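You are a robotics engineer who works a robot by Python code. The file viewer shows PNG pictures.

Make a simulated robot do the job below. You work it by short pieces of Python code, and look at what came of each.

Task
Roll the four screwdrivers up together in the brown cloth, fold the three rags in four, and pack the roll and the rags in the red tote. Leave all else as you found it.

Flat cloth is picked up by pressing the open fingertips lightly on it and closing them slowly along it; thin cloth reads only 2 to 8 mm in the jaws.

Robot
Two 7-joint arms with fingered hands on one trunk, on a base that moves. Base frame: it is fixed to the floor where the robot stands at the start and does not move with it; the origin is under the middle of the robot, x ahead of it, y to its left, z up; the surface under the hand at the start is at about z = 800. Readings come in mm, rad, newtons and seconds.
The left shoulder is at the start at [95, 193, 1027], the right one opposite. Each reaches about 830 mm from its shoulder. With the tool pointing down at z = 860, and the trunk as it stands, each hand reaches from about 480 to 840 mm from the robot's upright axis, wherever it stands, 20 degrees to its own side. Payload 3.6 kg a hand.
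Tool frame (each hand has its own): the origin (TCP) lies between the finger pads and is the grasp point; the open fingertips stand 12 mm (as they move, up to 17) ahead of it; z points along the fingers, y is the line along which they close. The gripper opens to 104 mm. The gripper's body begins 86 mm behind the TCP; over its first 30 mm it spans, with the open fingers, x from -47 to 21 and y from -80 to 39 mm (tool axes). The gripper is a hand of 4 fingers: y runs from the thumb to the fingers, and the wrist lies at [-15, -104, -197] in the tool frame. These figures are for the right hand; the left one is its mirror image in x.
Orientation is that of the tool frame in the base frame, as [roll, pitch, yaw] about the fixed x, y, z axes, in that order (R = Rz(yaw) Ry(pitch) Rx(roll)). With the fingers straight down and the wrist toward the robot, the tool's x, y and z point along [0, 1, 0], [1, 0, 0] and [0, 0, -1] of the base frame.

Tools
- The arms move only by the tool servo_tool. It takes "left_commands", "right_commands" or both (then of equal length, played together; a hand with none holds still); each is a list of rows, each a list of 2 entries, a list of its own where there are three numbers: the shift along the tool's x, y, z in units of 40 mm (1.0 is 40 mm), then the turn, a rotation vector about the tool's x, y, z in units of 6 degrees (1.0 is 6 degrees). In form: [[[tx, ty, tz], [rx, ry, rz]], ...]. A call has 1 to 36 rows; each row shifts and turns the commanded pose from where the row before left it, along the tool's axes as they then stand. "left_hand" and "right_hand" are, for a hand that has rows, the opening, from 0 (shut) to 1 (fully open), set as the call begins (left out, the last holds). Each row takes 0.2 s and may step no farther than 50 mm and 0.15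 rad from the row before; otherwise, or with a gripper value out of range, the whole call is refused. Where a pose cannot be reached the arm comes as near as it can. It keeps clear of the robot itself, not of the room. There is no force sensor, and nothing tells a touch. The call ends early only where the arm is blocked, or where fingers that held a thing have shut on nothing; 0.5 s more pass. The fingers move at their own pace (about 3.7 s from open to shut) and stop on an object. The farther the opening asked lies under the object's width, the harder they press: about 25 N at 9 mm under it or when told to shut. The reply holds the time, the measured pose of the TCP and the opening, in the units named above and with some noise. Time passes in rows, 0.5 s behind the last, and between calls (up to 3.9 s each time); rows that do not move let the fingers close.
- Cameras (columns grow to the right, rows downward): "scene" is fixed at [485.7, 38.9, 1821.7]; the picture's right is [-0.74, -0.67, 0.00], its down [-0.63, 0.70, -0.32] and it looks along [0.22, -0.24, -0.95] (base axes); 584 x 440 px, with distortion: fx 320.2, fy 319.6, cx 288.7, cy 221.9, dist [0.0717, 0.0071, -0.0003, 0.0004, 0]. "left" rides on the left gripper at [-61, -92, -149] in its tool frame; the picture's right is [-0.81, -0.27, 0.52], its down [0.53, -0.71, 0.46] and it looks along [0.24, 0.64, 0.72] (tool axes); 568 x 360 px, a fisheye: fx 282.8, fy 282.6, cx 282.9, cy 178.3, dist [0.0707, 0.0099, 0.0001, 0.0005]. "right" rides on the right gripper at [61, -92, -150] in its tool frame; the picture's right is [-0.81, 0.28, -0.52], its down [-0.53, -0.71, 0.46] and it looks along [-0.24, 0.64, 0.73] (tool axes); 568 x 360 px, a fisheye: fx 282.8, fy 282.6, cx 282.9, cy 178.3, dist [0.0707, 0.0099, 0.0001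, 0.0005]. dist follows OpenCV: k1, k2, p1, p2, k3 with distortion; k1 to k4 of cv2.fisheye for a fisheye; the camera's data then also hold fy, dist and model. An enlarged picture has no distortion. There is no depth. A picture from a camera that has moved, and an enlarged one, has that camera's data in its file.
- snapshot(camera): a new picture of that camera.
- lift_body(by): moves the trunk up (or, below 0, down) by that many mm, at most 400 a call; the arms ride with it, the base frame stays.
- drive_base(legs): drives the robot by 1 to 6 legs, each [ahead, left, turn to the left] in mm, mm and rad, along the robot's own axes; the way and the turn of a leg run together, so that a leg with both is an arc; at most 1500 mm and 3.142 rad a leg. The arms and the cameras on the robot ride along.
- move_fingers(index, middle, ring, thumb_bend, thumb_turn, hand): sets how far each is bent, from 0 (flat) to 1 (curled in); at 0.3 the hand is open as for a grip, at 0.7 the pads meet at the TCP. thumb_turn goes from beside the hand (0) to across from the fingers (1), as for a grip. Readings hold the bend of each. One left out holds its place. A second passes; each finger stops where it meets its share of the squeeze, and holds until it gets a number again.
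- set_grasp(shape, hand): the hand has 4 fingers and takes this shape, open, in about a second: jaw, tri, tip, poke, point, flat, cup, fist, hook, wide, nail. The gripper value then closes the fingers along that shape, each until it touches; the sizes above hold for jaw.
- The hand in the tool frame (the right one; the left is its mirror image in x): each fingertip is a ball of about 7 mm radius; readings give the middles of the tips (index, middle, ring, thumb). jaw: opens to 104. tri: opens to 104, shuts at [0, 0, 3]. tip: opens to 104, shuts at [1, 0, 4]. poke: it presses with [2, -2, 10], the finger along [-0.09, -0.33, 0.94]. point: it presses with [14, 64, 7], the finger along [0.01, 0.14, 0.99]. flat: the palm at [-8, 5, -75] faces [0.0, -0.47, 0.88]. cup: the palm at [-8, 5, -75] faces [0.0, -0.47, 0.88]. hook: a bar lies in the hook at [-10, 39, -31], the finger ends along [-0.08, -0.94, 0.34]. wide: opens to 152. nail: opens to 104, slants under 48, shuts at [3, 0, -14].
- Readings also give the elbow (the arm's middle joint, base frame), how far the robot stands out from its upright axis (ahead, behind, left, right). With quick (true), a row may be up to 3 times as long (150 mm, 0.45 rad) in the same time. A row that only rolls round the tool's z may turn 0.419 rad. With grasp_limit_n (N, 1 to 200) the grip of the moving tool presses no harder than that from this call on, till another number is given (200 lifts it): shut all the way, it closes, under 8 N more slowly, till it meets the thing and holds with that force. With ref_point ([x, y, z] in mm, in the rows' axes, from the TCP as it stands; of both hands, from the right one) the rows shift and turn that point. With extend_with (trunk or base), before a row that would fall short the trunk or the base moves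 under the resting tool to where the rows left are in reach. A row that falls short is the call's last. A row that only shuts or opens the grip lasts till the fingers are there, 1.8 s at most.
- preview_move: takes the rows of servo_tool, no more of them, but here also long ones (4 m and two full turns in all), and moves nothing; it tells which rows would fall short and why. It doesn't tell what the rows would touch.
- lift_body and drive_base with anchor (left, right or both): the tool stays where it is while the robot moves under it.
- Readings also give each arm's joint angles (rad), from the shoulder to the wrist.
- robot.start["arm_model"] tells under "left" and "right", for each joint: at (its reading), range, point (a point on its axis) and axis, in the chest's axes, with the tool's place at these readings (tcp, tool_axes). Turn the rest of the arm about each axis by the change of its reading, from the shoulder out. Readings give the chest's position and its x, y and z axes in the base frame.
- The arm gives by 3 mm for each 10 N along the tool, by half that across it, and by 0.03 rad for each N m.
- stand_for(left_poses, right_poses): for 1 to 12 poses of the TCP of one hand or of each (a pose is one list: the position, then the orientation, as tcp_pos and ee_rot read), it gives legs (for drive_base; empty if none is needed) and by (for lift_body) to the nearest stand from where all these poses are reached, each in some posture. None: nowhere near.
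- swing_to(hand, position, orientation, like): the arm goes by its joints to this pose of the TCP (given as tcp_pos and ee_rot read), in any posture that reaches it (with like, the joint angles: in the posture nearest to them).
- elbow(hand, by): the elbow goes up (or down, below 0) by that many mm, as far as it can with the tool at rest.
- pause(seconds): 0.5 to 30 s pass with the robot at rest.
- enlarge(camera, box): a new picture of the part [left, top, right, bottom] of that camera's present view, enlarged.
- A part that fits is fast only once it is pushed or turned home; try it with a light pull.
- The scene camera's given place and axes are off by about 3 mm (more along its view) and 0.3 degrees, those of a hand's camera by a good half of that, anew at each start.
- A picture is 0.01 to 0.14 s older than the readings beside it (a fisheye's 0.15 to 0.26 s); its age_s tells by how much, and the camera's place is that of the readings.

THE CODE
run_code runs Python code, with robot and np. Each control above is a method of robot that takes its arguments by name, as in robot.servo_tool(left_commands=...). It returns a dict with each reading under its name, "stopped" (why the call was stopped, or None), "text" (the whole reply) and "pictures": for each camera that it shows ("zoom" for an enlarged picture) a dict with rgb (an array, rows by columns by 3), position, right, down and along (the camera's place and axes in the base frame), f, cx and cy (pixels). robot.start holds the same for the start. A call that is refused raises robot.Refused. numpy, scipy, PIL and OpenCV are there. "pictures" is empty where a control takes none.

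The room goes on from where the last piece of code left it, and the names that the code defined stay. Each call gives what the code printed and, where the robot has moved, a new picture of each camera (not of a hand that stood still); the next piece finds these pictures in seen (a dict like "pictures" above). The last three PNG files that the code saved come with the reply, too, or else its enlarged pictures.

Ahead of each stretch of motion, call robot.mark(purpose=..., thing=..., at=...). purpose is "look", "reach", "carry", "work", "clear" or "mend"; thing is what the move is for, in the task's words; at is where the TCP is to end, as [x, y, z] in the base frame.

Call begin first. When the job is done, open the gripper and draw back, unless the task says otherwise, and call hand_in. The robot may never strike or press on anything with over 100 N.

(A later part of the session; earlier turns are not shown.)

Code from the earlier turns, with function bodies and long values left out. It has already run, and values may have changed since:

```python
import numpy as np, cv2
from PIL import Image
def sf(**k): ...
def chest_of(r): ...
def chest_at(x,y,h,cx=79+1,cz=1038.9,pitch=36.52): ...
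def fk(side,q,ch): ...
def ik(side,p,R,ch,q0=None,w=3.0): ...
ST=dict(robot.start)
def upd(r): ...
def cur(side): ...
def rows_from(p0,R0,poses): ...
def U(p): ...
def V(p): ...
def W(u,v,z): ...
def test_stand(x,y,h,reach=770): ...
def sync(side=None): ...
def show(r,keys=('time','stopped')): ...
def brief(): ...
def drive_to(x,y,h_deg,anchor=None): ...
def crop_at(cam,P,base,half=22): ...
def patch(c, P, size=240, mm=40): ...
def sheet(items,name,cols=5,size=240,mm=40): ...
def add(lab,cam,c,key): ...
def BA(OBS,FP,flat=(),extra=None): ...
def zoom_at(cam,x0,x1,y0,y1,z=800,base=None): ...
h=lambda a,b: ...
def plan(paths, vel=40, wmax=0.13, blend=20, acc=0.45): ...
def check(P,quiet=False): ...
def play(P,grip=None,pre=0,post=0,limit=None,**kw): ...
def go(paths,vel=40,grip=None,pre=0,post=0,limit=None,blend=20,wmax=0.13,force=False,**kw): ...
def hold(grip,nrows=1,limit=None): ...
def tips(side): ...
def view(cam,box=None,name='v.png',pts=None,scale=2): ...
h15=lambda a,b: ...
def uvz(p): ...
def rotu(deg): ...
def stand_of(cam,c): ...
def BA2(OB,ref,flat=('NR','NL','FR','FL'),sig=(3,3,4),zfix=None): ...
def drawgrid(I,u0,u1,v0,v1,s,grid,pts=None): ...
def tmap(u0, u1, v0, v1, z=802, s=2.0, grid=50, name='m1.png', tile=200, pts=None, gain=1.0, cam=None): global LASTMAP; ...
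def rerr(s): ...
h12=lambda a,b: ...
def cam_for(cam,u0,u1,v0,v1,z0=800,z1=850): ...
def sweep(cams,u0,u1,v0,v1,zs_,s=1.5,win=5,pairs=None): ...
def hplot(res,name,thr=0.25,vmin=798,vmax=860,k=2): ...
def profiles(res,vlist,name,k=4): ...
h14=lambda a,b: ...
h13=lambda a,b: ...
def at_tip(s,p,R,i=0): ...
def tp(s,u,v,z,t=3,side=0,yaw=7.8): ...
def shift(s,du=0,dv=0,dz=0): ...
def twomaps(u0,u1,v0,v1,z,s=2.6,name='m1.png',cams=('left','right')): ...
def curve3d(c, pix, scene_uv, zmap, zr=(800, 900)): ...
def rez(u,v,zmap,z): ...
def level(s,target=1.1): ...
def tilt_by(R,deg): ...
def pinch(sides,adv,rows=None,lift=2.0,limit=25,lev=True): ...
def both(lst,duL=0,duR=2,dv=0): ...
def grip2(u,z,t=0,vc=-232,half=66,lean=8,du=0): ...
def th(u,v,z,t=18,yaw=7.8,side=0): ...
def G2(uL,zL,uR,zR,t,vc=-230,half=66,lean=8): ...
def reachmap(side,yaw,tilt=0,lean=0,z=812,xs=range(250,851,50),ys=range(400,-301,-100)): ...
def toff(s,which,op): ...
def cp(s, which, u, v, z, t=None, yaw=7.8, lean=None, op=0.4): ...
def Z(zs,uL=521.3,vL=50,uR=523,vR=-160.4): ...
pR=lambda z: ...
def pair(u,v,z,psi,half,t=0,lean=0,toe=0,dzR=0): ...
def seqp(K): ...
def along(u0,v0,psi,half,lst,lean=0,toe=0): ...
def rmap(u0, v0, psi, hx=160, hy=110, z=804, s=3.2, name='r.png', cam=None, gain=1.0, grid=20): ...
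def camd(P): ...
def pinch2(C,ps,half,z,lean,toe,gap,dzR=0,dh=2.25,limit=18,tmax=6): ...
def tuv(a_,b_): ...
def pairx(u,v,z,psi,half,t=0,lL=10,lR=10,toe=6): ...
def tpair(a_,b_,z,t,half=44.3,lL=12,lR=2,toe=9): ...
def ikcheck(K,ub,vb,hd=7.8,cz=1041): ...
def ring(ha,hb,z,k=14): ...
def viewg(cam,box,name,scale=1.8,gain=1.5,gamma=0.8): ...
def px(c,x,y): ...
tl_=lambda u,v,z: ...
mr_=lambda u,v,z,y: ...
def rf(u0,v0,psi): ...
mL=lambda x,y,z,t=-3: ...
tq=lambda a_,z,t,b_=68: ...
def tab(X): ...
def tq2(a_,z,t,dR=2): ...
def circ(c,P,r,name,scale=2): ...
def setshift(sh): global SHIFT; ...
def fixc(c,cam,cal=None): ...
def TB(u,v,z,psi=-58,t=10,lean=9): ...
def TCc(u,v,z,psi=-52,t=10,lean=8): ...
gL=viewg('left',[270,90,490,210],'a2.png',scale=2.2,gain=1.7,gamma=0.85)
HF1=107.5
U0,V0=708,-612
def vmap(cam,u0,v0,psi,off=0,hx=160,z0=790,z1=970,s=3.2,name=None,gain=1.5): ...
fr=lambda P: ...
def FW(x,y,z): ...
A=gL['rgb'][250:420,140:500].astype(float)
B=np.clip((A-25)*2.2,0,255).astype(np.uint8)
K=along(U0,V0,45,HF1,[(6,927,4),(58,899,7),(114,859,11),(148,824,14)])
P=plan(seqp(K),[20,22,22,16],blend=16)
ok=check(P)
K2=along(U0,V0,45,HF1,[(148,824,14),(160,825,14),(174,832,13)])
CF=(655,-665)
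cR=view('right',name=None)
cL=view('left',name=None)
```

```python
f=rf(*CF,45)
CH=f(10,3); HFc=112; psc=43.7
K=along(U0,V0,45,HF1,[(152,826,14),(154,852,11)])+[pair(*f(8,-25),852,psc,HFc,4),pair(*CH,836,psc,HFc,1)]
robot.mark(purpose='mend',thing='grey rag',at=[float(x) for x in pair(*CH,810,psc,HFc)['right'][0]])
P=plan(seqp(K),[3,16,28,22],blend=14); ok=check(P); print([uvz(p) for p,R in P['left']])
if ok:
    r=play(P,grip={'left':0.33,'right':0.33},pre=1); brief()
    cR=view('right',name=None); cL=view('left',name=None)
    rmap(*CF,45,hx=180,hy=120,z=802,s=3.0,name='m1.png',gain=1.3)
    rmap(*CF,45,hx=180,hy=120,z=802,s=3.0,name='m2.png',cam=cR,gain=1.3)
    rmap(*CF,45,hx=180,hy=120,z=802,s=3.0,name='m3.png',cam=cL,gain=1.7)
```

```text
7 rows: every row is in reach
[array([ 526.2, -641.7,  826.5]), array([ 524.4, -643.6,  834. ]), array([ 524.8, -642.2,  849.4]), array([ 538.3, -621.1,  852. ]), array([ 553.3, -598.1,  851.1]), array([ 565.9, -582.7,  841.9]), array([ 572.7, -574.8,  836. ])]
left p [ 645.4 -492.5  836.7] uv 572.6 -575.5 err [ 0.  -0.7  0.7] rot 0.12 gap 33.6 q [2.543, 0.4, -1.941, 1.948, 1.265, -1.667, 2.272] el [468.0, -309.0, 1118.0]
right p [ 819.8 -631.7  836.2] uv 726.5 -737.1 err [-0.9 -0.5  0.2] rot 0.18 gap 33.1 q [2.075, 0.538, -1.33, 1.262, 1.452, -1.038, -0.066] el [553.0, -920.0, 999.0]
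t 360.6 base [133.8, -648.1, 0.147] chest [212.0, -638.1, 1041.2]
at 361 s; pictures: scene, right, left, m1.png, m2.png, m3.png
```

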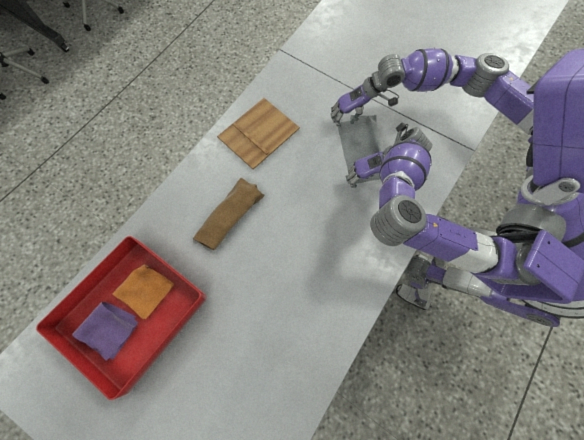

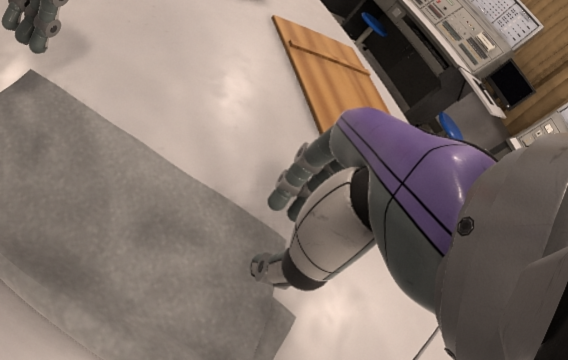

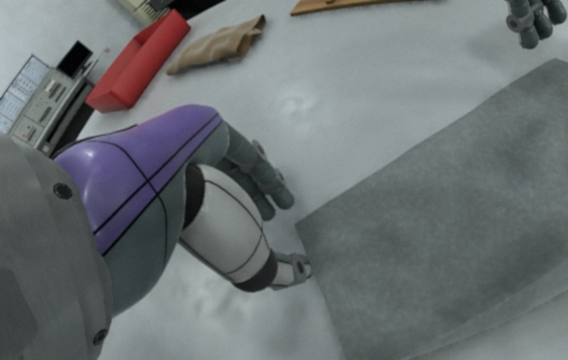

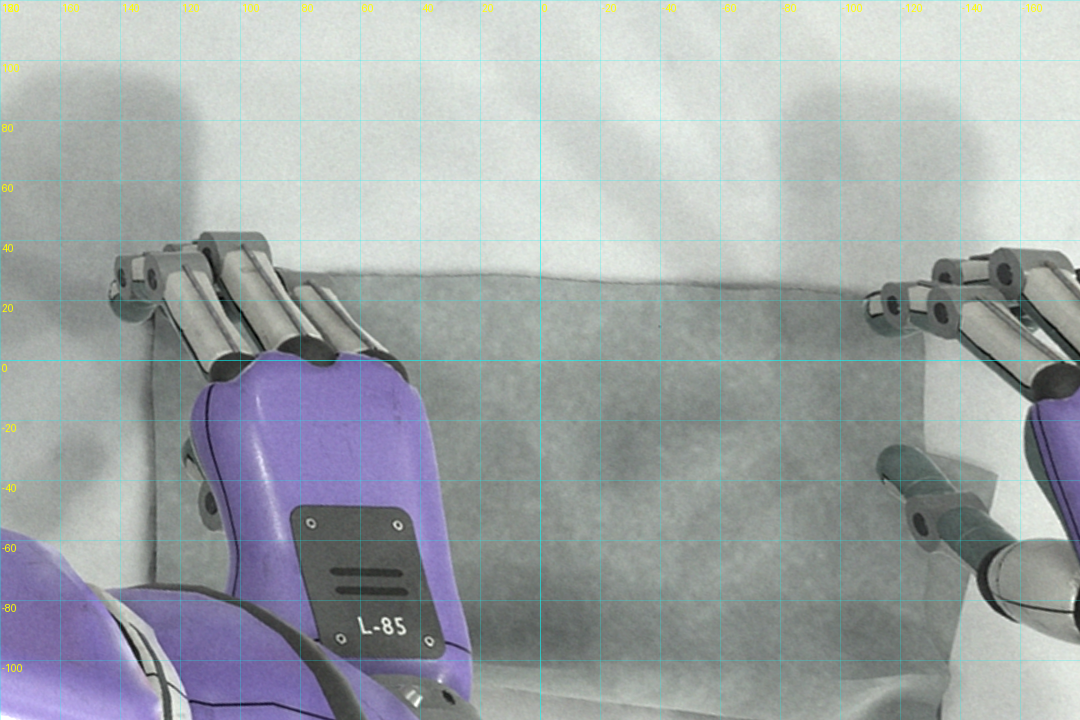

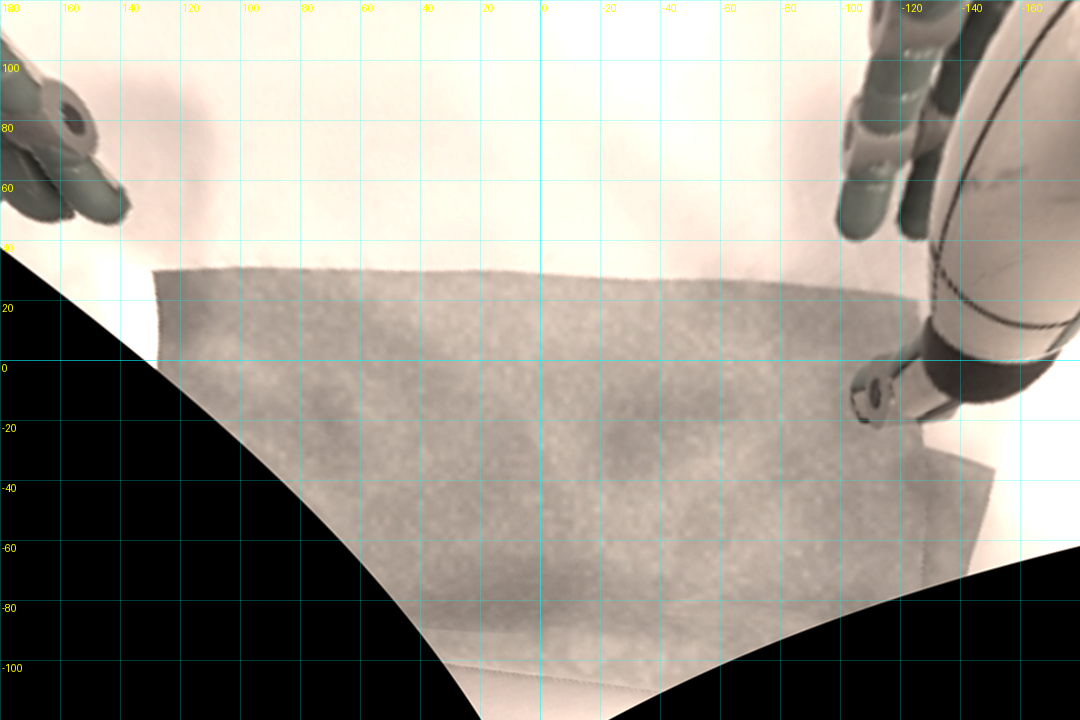

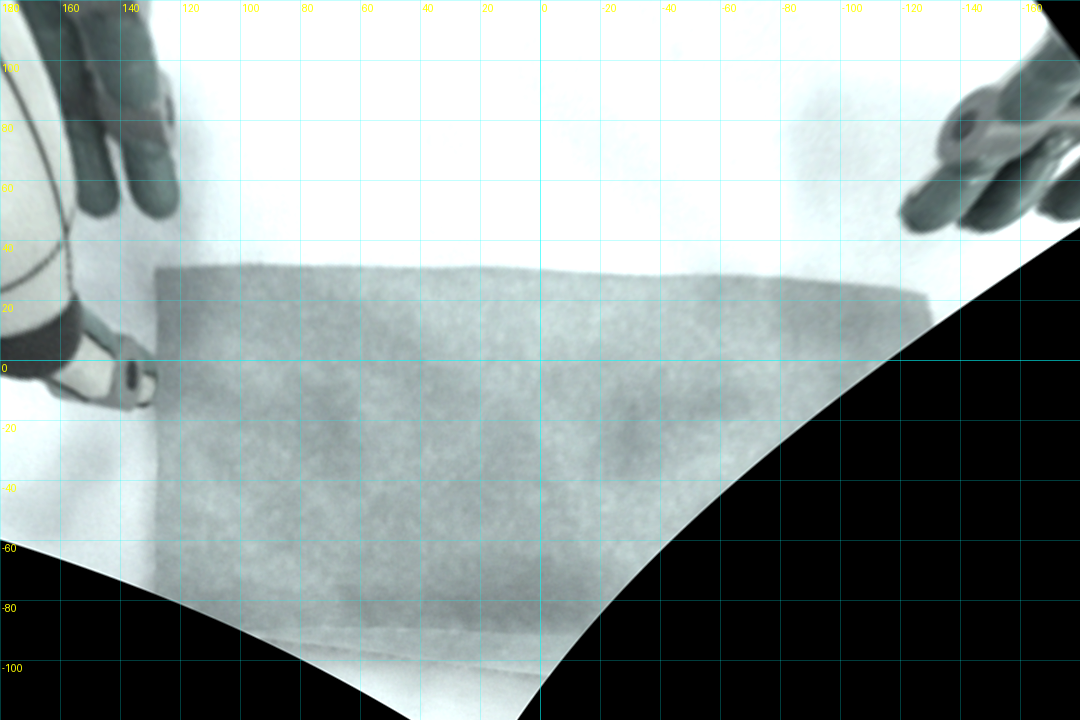

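```python
CH=f(0.5,0.5); HFc=109.6; psc=42.9
K=[pair(*CH,822,psc,HFc,0.7),pair(*CH,809.8,psc,HFc,0.7)]
r=go(seqp(K),[14,7],blend=6)
def fxy(P):
    d=uvz(P)[:2]-np.array(CF); return np.array([d@[-.7071,.7071],d@[.7071,.7071],P[2]]).round(1)
for s in('left','right'): print(s,[fxy(t_).tolist() for t_ in tips(s)],rerr(s),ST[s+'_finger_gap'],'lev',level(s))
a1=viewg('right',[215,160,335,300],'a1.png',scale=1.5,gain=1.6,gamma=0.8)
a2=viewg('left',[235,160,355,300],'a2.png',scale=1.5,gain=2.1,gamma=0.85)
```

```text
4 rows: every row is in reach
left [[101.9, 27.2, 810.1], [119.4, 28.4, 810.6], [135.3, 28.9, 814.8], [109.7, -22.5, 810.8]] ([0.21, -0.17, -0.02], [-0.1, -2.0, 4.2]) 33.9 lev -0.5096287985422108
right [[-103.1, 19.5, 810.6], [-119.6, 20.1, 810.9], [-136.8, 19.4, 814.6], [-107.3, -29.6, 810.9]] ([-0.31, 0.11, 0.1], [-0.7, -0.2, 4.2]) 33.6 lev -1.0088987196005819
at 362 s; pictures: scene, right, left, a1.png, a2.png
```

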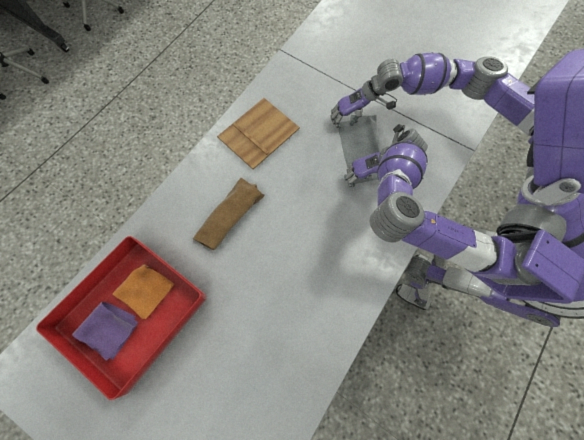

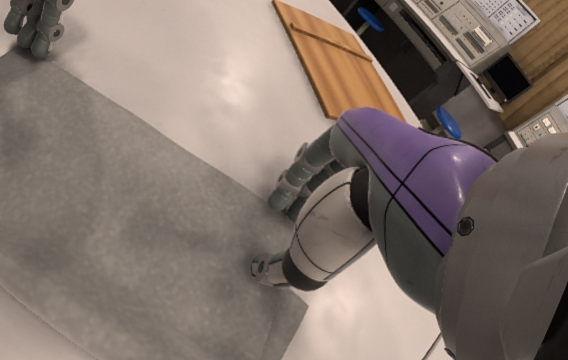

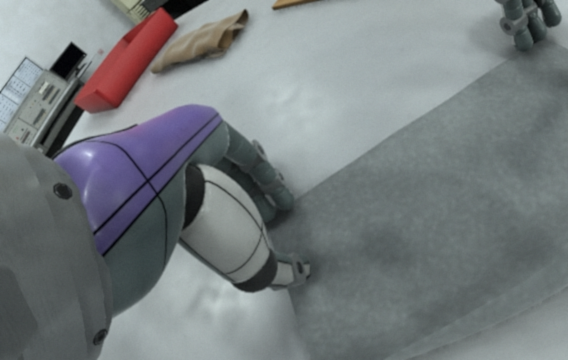

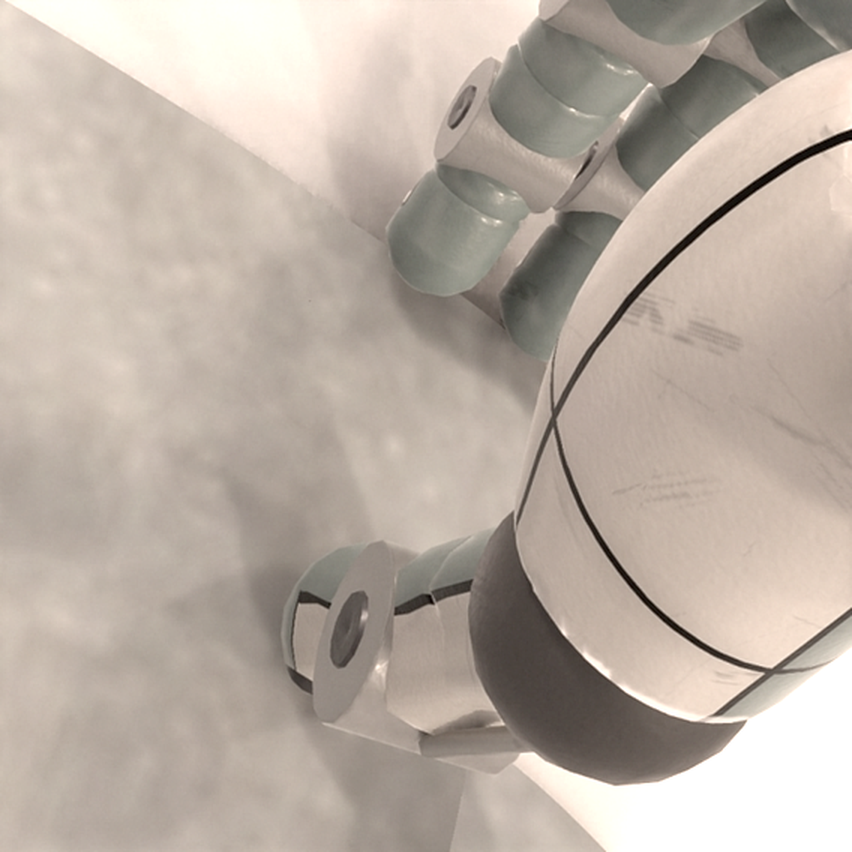

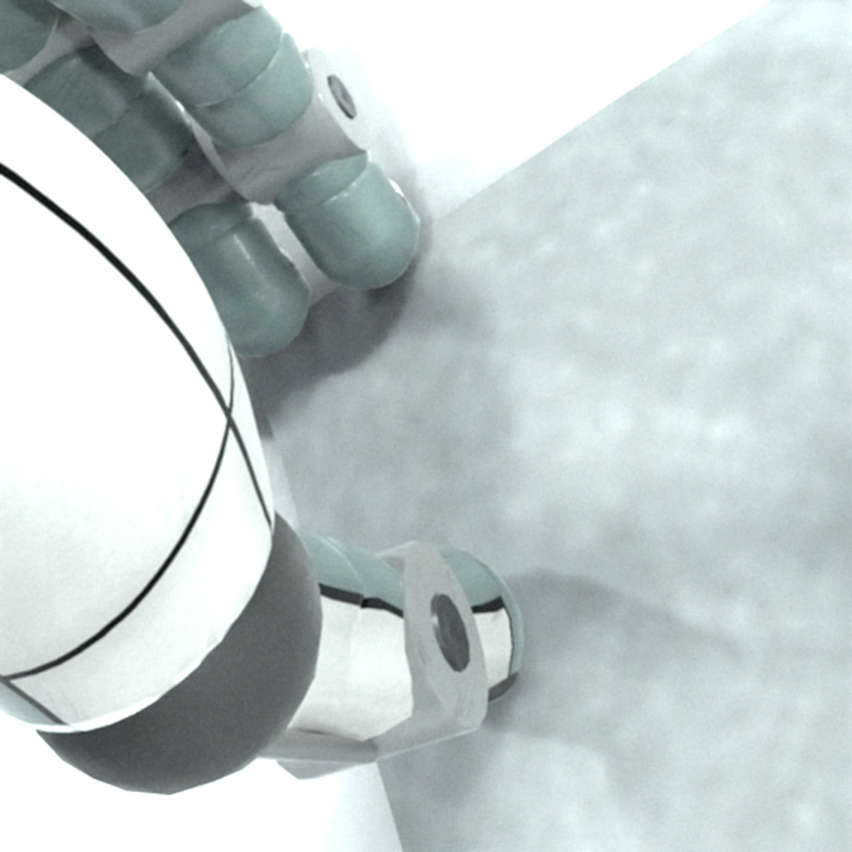

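```python
k=8; K=[]
for i in range(k):
    g=max(0,34-5.6*(i+0.5)); adv=-15*min(1,(i+0.5)/6)
    a_=np.radians(psc)
    K.append(pair(CH[0]+adv*np.cos(a_),CH[1]+adv*np.sin(a_),810.2+2*max(0,(i-5)/2),psc,HFc,0.7-min(5.5,np.degrees(2.2/(g+14)))))
r=play(seqp(K),grip={'left':0,'right':0},limit=18)
for s in('left','right'): print(s,[fxy(t_).tolist() for t_ in tips(s)],rerr(s),ST[s+'_finger_gap'],ST[s+'_bend'])
a1=viewg('right',[215,160,335,300],'a1.png',scale=1.5,gain=1.6,gamma=0.8)
a2=viewg('left',[235,160,355,300],'a2.png',scale=1.5,gain=2.1,gamma=0.85)
a3=viewg('right',[0,20,90,110],'a3.png',scale=1.4,gain=1.7,gamma=0.75)
```

```text
left [[104.9, -5.5, 808.9], [120.1, -7.5, 809.9], [135.3, -11.0, 814.4], [111.3, -18.5, 811.5]] ([-0.3, -0.19, -0.18], [1.3, -1.2, 2.5]) 0.0 [0.69, 0.71, 0.72, 0.7, 1.0]
right [[-101.8, -16.7, 809.6], [-119.2, -18.4, 810.0], [-136.3, -20.3, 813.8], [-109.5, -28.6, 811.6]] ([-0.3, -0.21, 0.23], [-0.3, -0.4, 1.5]) 0.0 [0.7, 0.71, 0.72, 0.7, 1.0]
at 364 s; pictures: scene, right, left, a1.png, a2.png, a3.png
```

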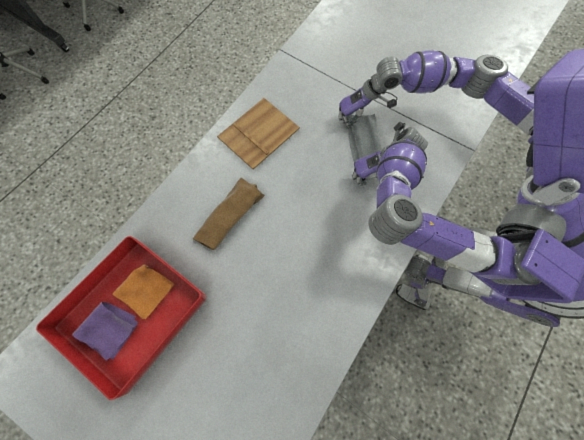

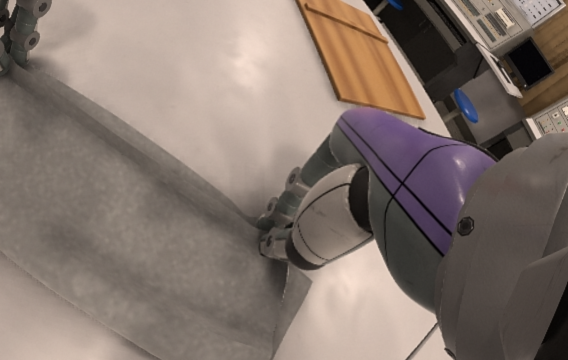

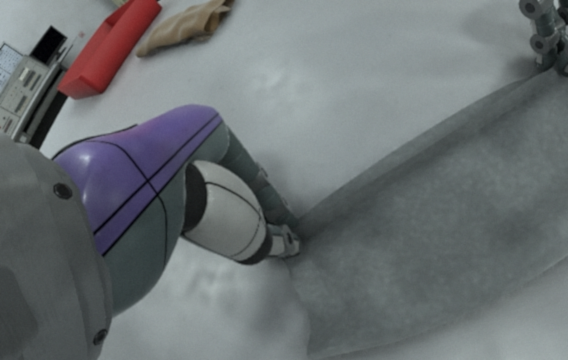

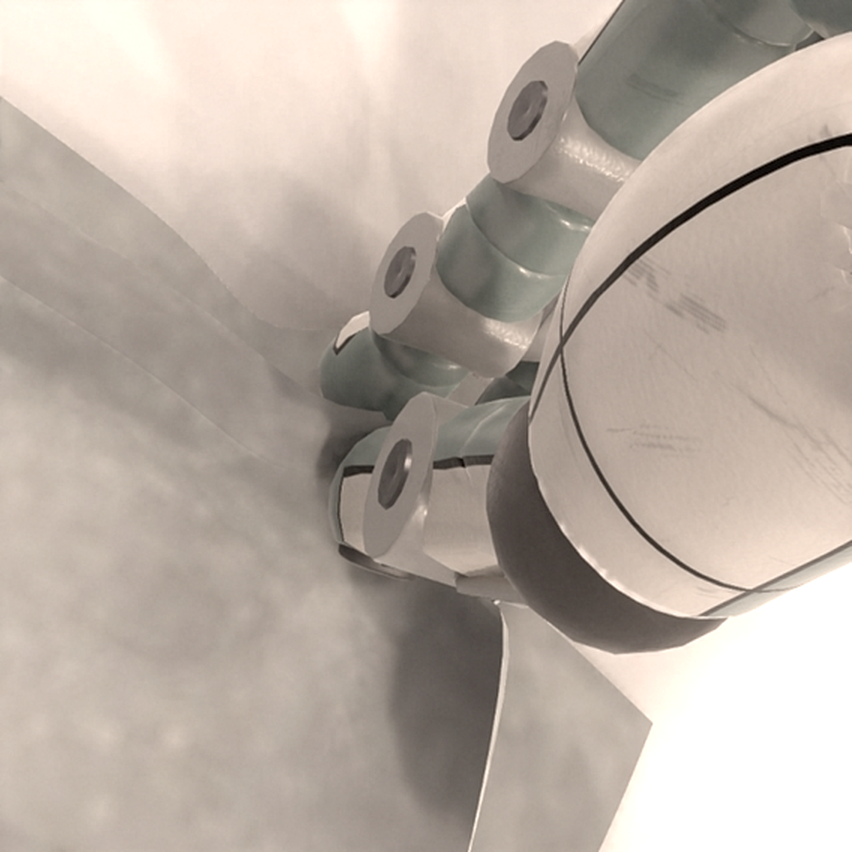

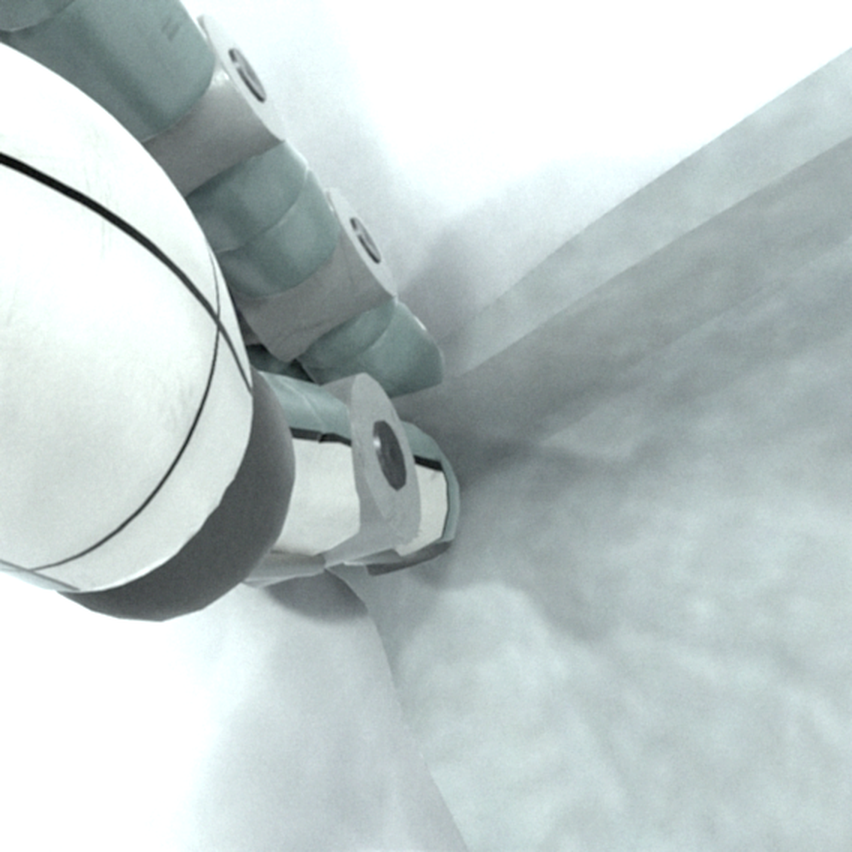

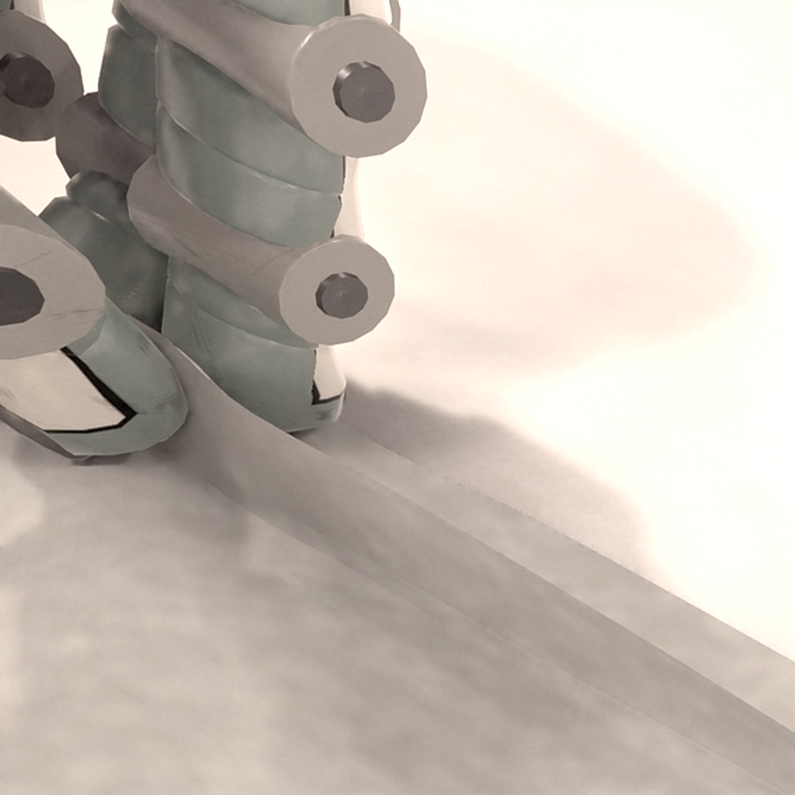

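```python
def fp(y,z,t,psi=psc): 
    a_=np.radians(psc); return pair(CH[0]+y*np.cos(a_),CH[1]+y*np.sin(a_),z,psi,HFc,t)
K=[fp(-17,828,-4),fp(-36,885,-1)]
robot.mark(purpose='mend',thing='grey rag',at=[float(x) for x in pair(765,-650,1060,0,HFc)['right'][0]])
r=go(seqp(K),[8,16],blend=10)
a1=view('right',name='a1.png'); a2=view('left',name='a2.png'); a3=view('scene',[300,90,420,200],name='a3.png')
```

```text
7 rows: every row is in reach
at 367 s; pictures: scene, right, left, a1.png, a2.png, a3.png
```

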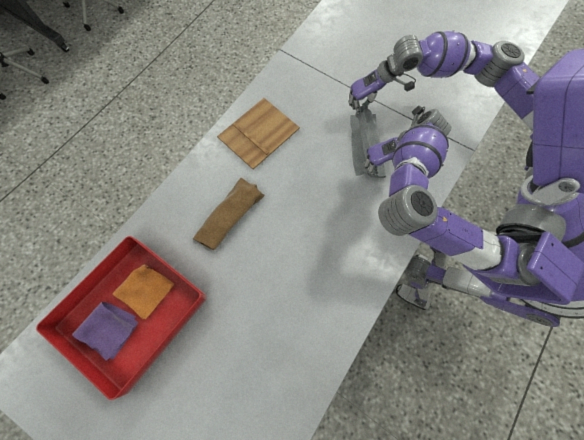

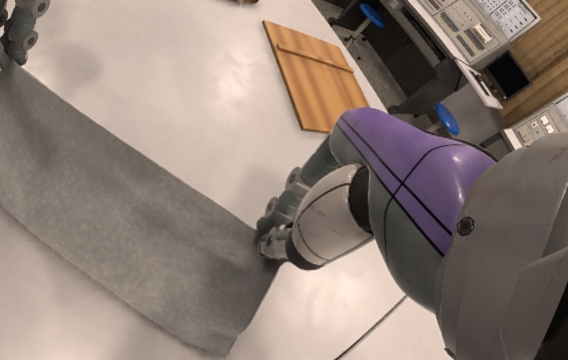

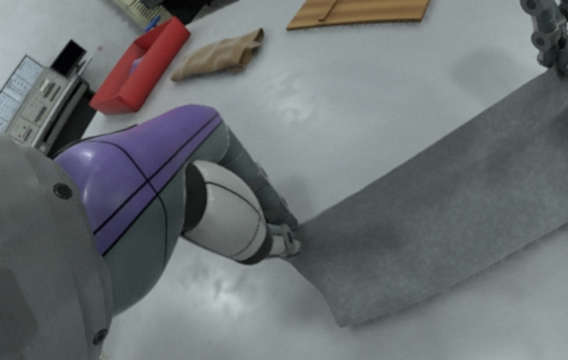

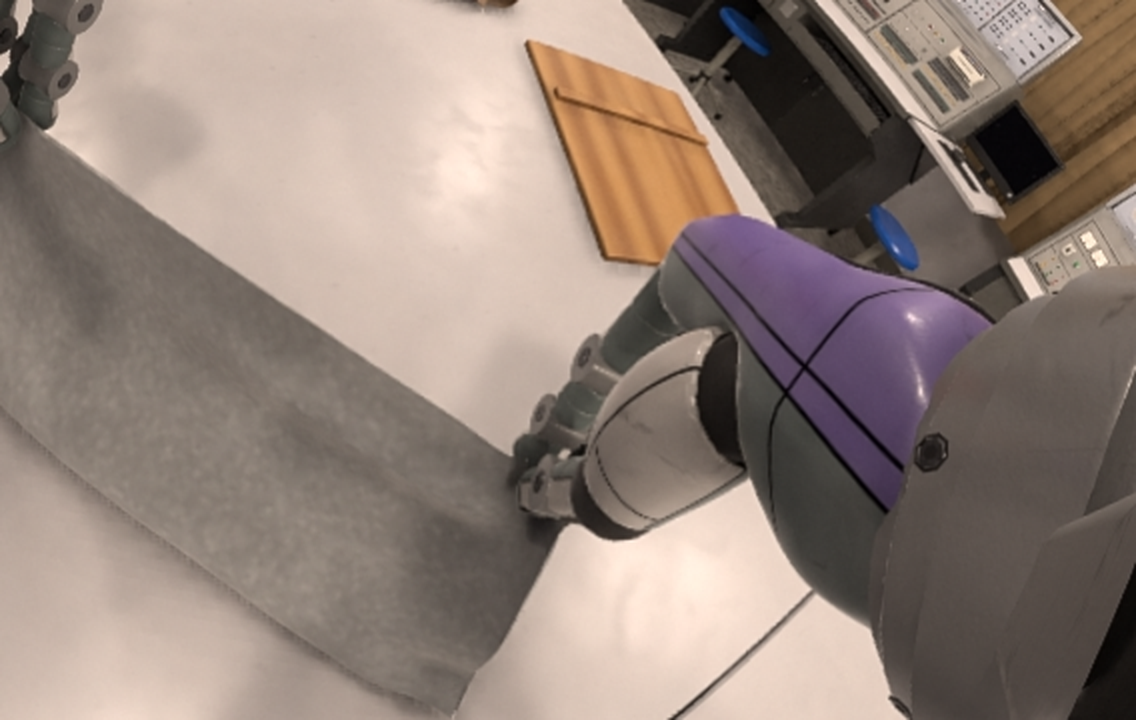

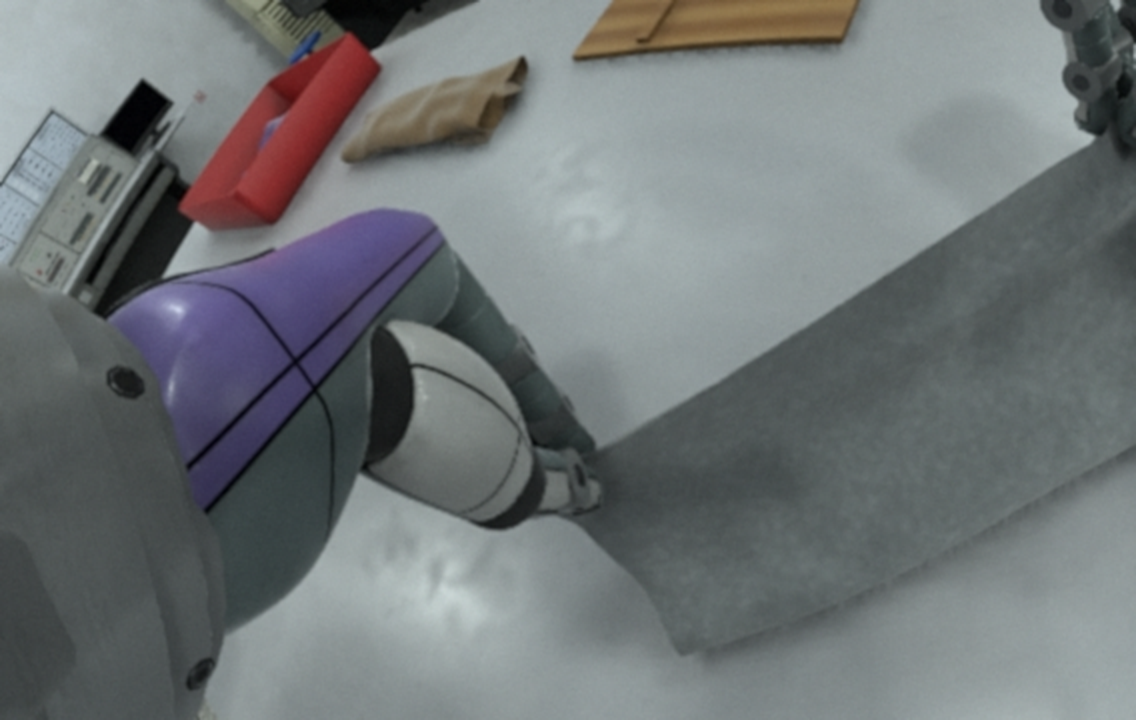

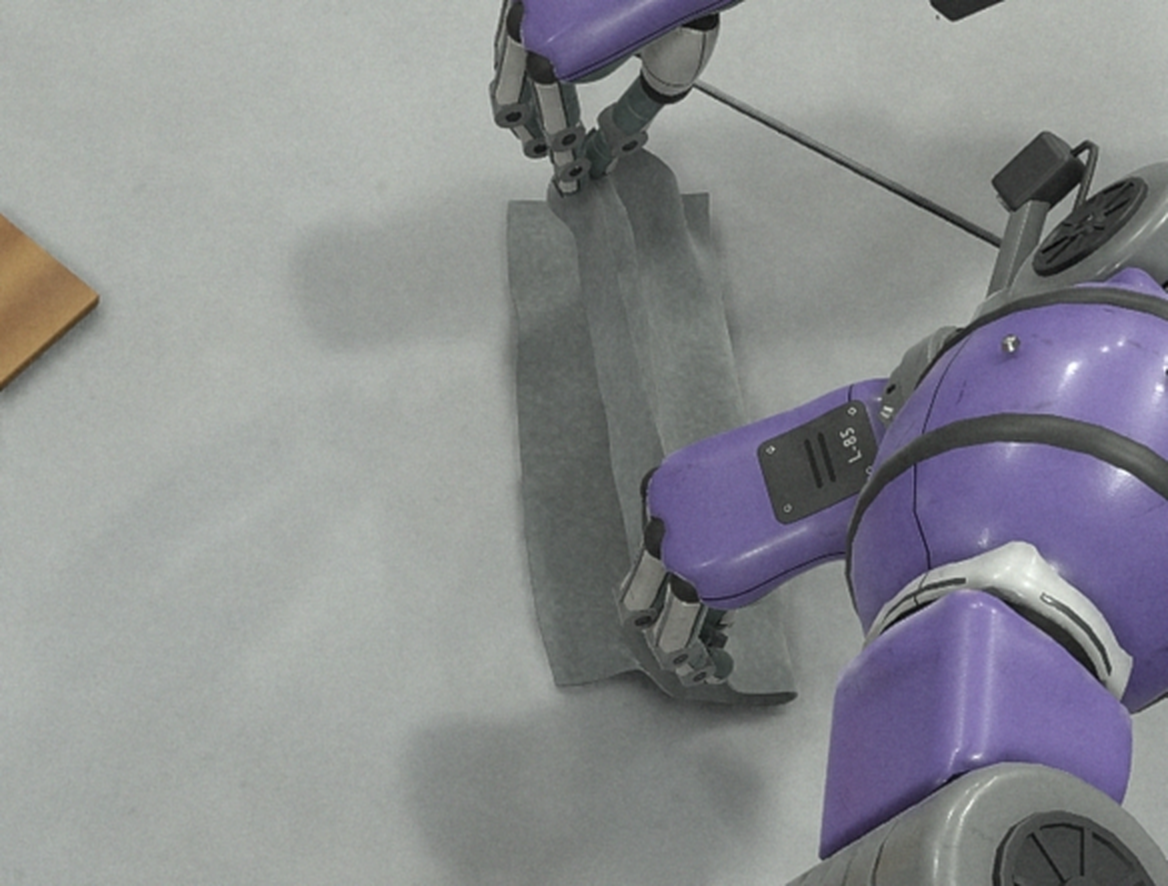

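```python
rmap(*CF,45,hx=180,hy=140,z=802,s=3.0,name='m1.png',gain=1.4)
cS=viewg('scene',[342,145,392,185],'a3.png',scale=2,gain=1.6,gamma=0.9)
cR=view('right',name=None); cL=view('left',name=None)
I1=rmap(*CF,45,hx=180,hy=160,z=802,s=1.7,name=None,cam=cR,gain=1.3); I2=rmap(*CF,45,hx=180,hy=160,z=802,s=1.7,name=None,cam=cL,gain=1.7)
I=Image.new('RGB',(I1.width*2,I1.height)); I.paste(I2,(0,0)); I.paste(I1,(I1.width,0)); I.save('m2.png')
for s in('left','right'): print(s,fxy(cur(s)[0]))
```

```text
left [110.9 -31.8 885.3]
right [-107.3  -40.   884.8]
at 367 s; pictures: m1.png, a3.png, m2.png
```

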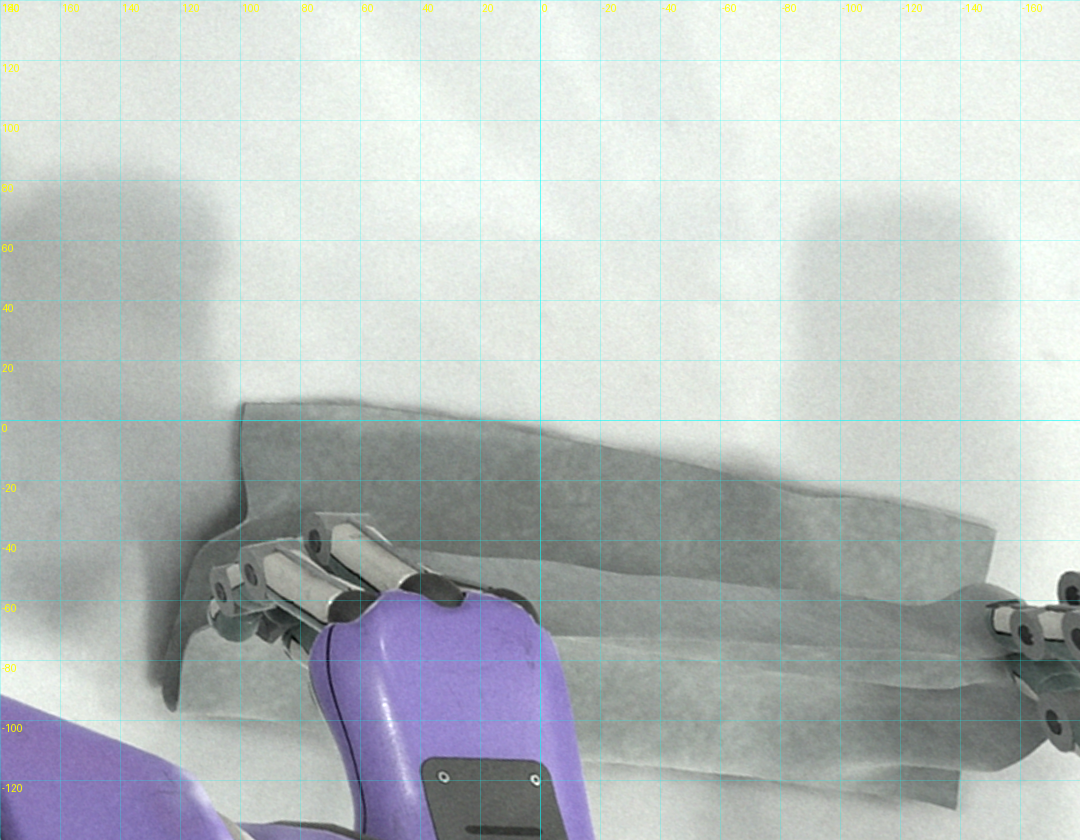

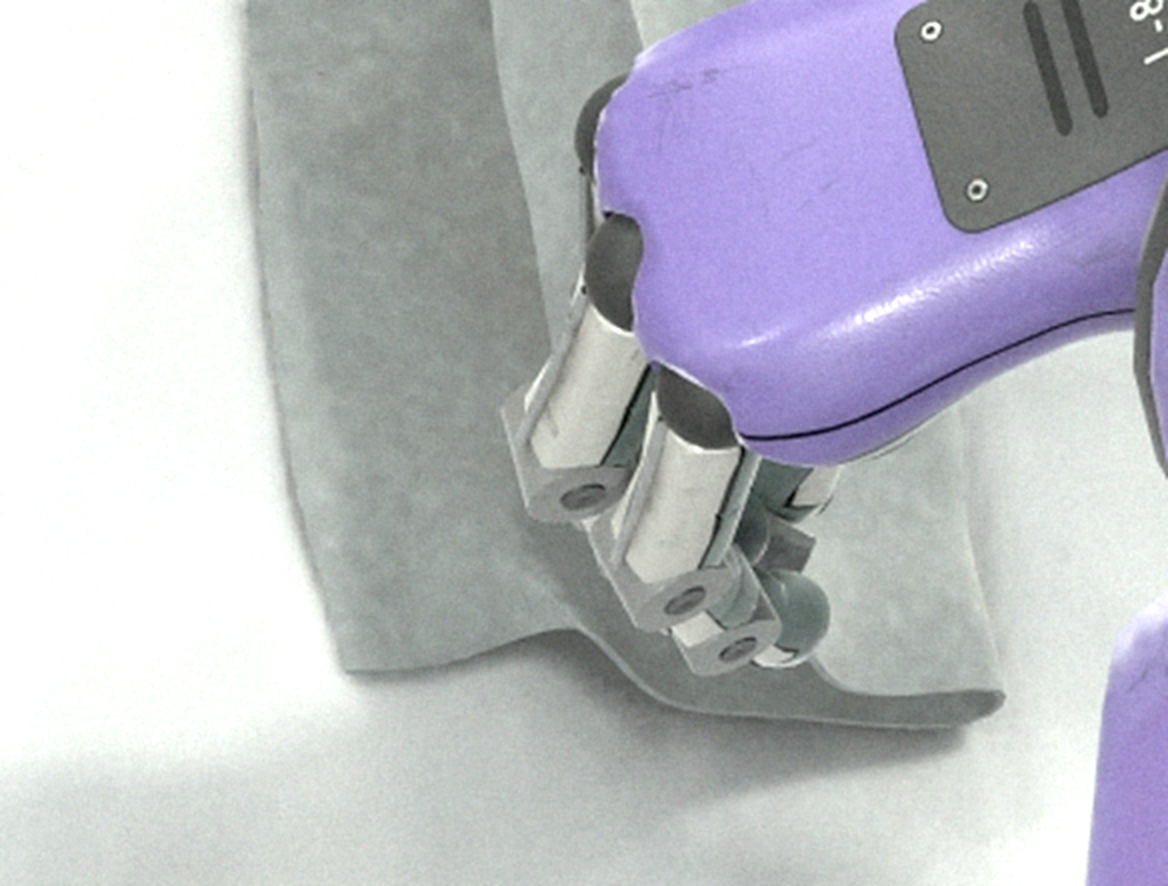

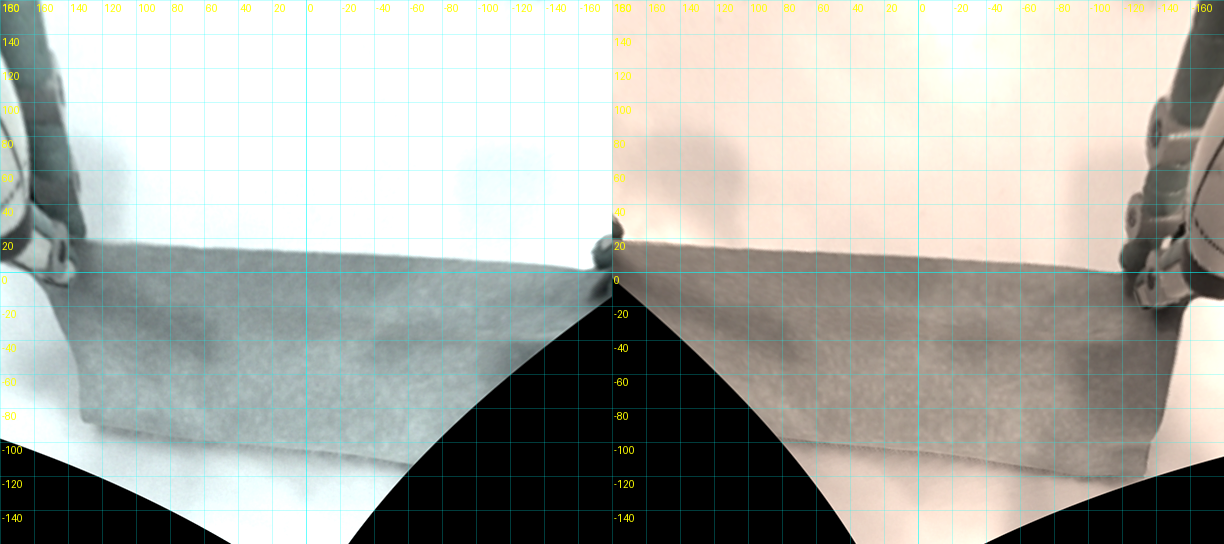

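```python
Hm=f(-26.5,-15); psb=35.5
def hp(y,z,t,x=0,psi=None):
    q=rf(*Hm,psb)(x,y); return pair(q[0],q[1],z,psb if psi is None else psi,HFc,t)
K=[hp(-62,905,-1,15,40),hp(-104,908,-2,3,36.5),hp(-142,890,-4)]
robot.mark(purpose='work',thing='grey rag',at=[float(x) for x in hp(-40,814,0)['right'][0]])
P=plan(seqp(K),[20,20,18],blend=20); ok=check(P); print(uvz(K[-1]['left'][0]))
if ok:
    r=play(P); brief()
    cR=view('right',name=None); cL=view('left',name=None)
    rmap(*rf(*Hm,psb)(0,-50),psb,hx=180,hy=110,z=802,s=3.0,name='m1.png',gain=1.3)
    rmap(*rf(*Hm,psb)(0,-50),psb,hx=180,hy=110,z=802,s=3.0,name='m2.png',cam=cR,gain=1.3)
    rmap(*rf(*Hm,psb)(0,-50),psb,hx=180,hy=110,z=802,s=3.0,name='m3.png',cam=cL,gain=1.7)
```

```text
9 rows: every row is in reach
[ 483.9 -687.6  890. ]
left p [ 572.7 -616.5  890.6] uv 483.7 -688.5 err [-0.  -1.   0.6] rot 0.33 gap 0.0 q [2.632, 0.152, -1.73, 1.986, 1.534, -1.752, 2.384] el [481.0, -385.0, 1154.0]
right p [ 722.5 -775.5  889.8] uv 610.6 -866.4 err [-0.6 -0.4 -0.2] rot 0.23 gap 0.0 q [2.155, 1.042, -1.297, 1.812, 1.508, -1.227, 0.162] el [472.0, -1053.0, 1027.0]
t 368.8 base [133.8, -648.1, 0.147] chest [212.0, -637.9, 1040.7]
at 369 s; pictures: scene, right, left, m1.png, m2.png, m3.png
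```

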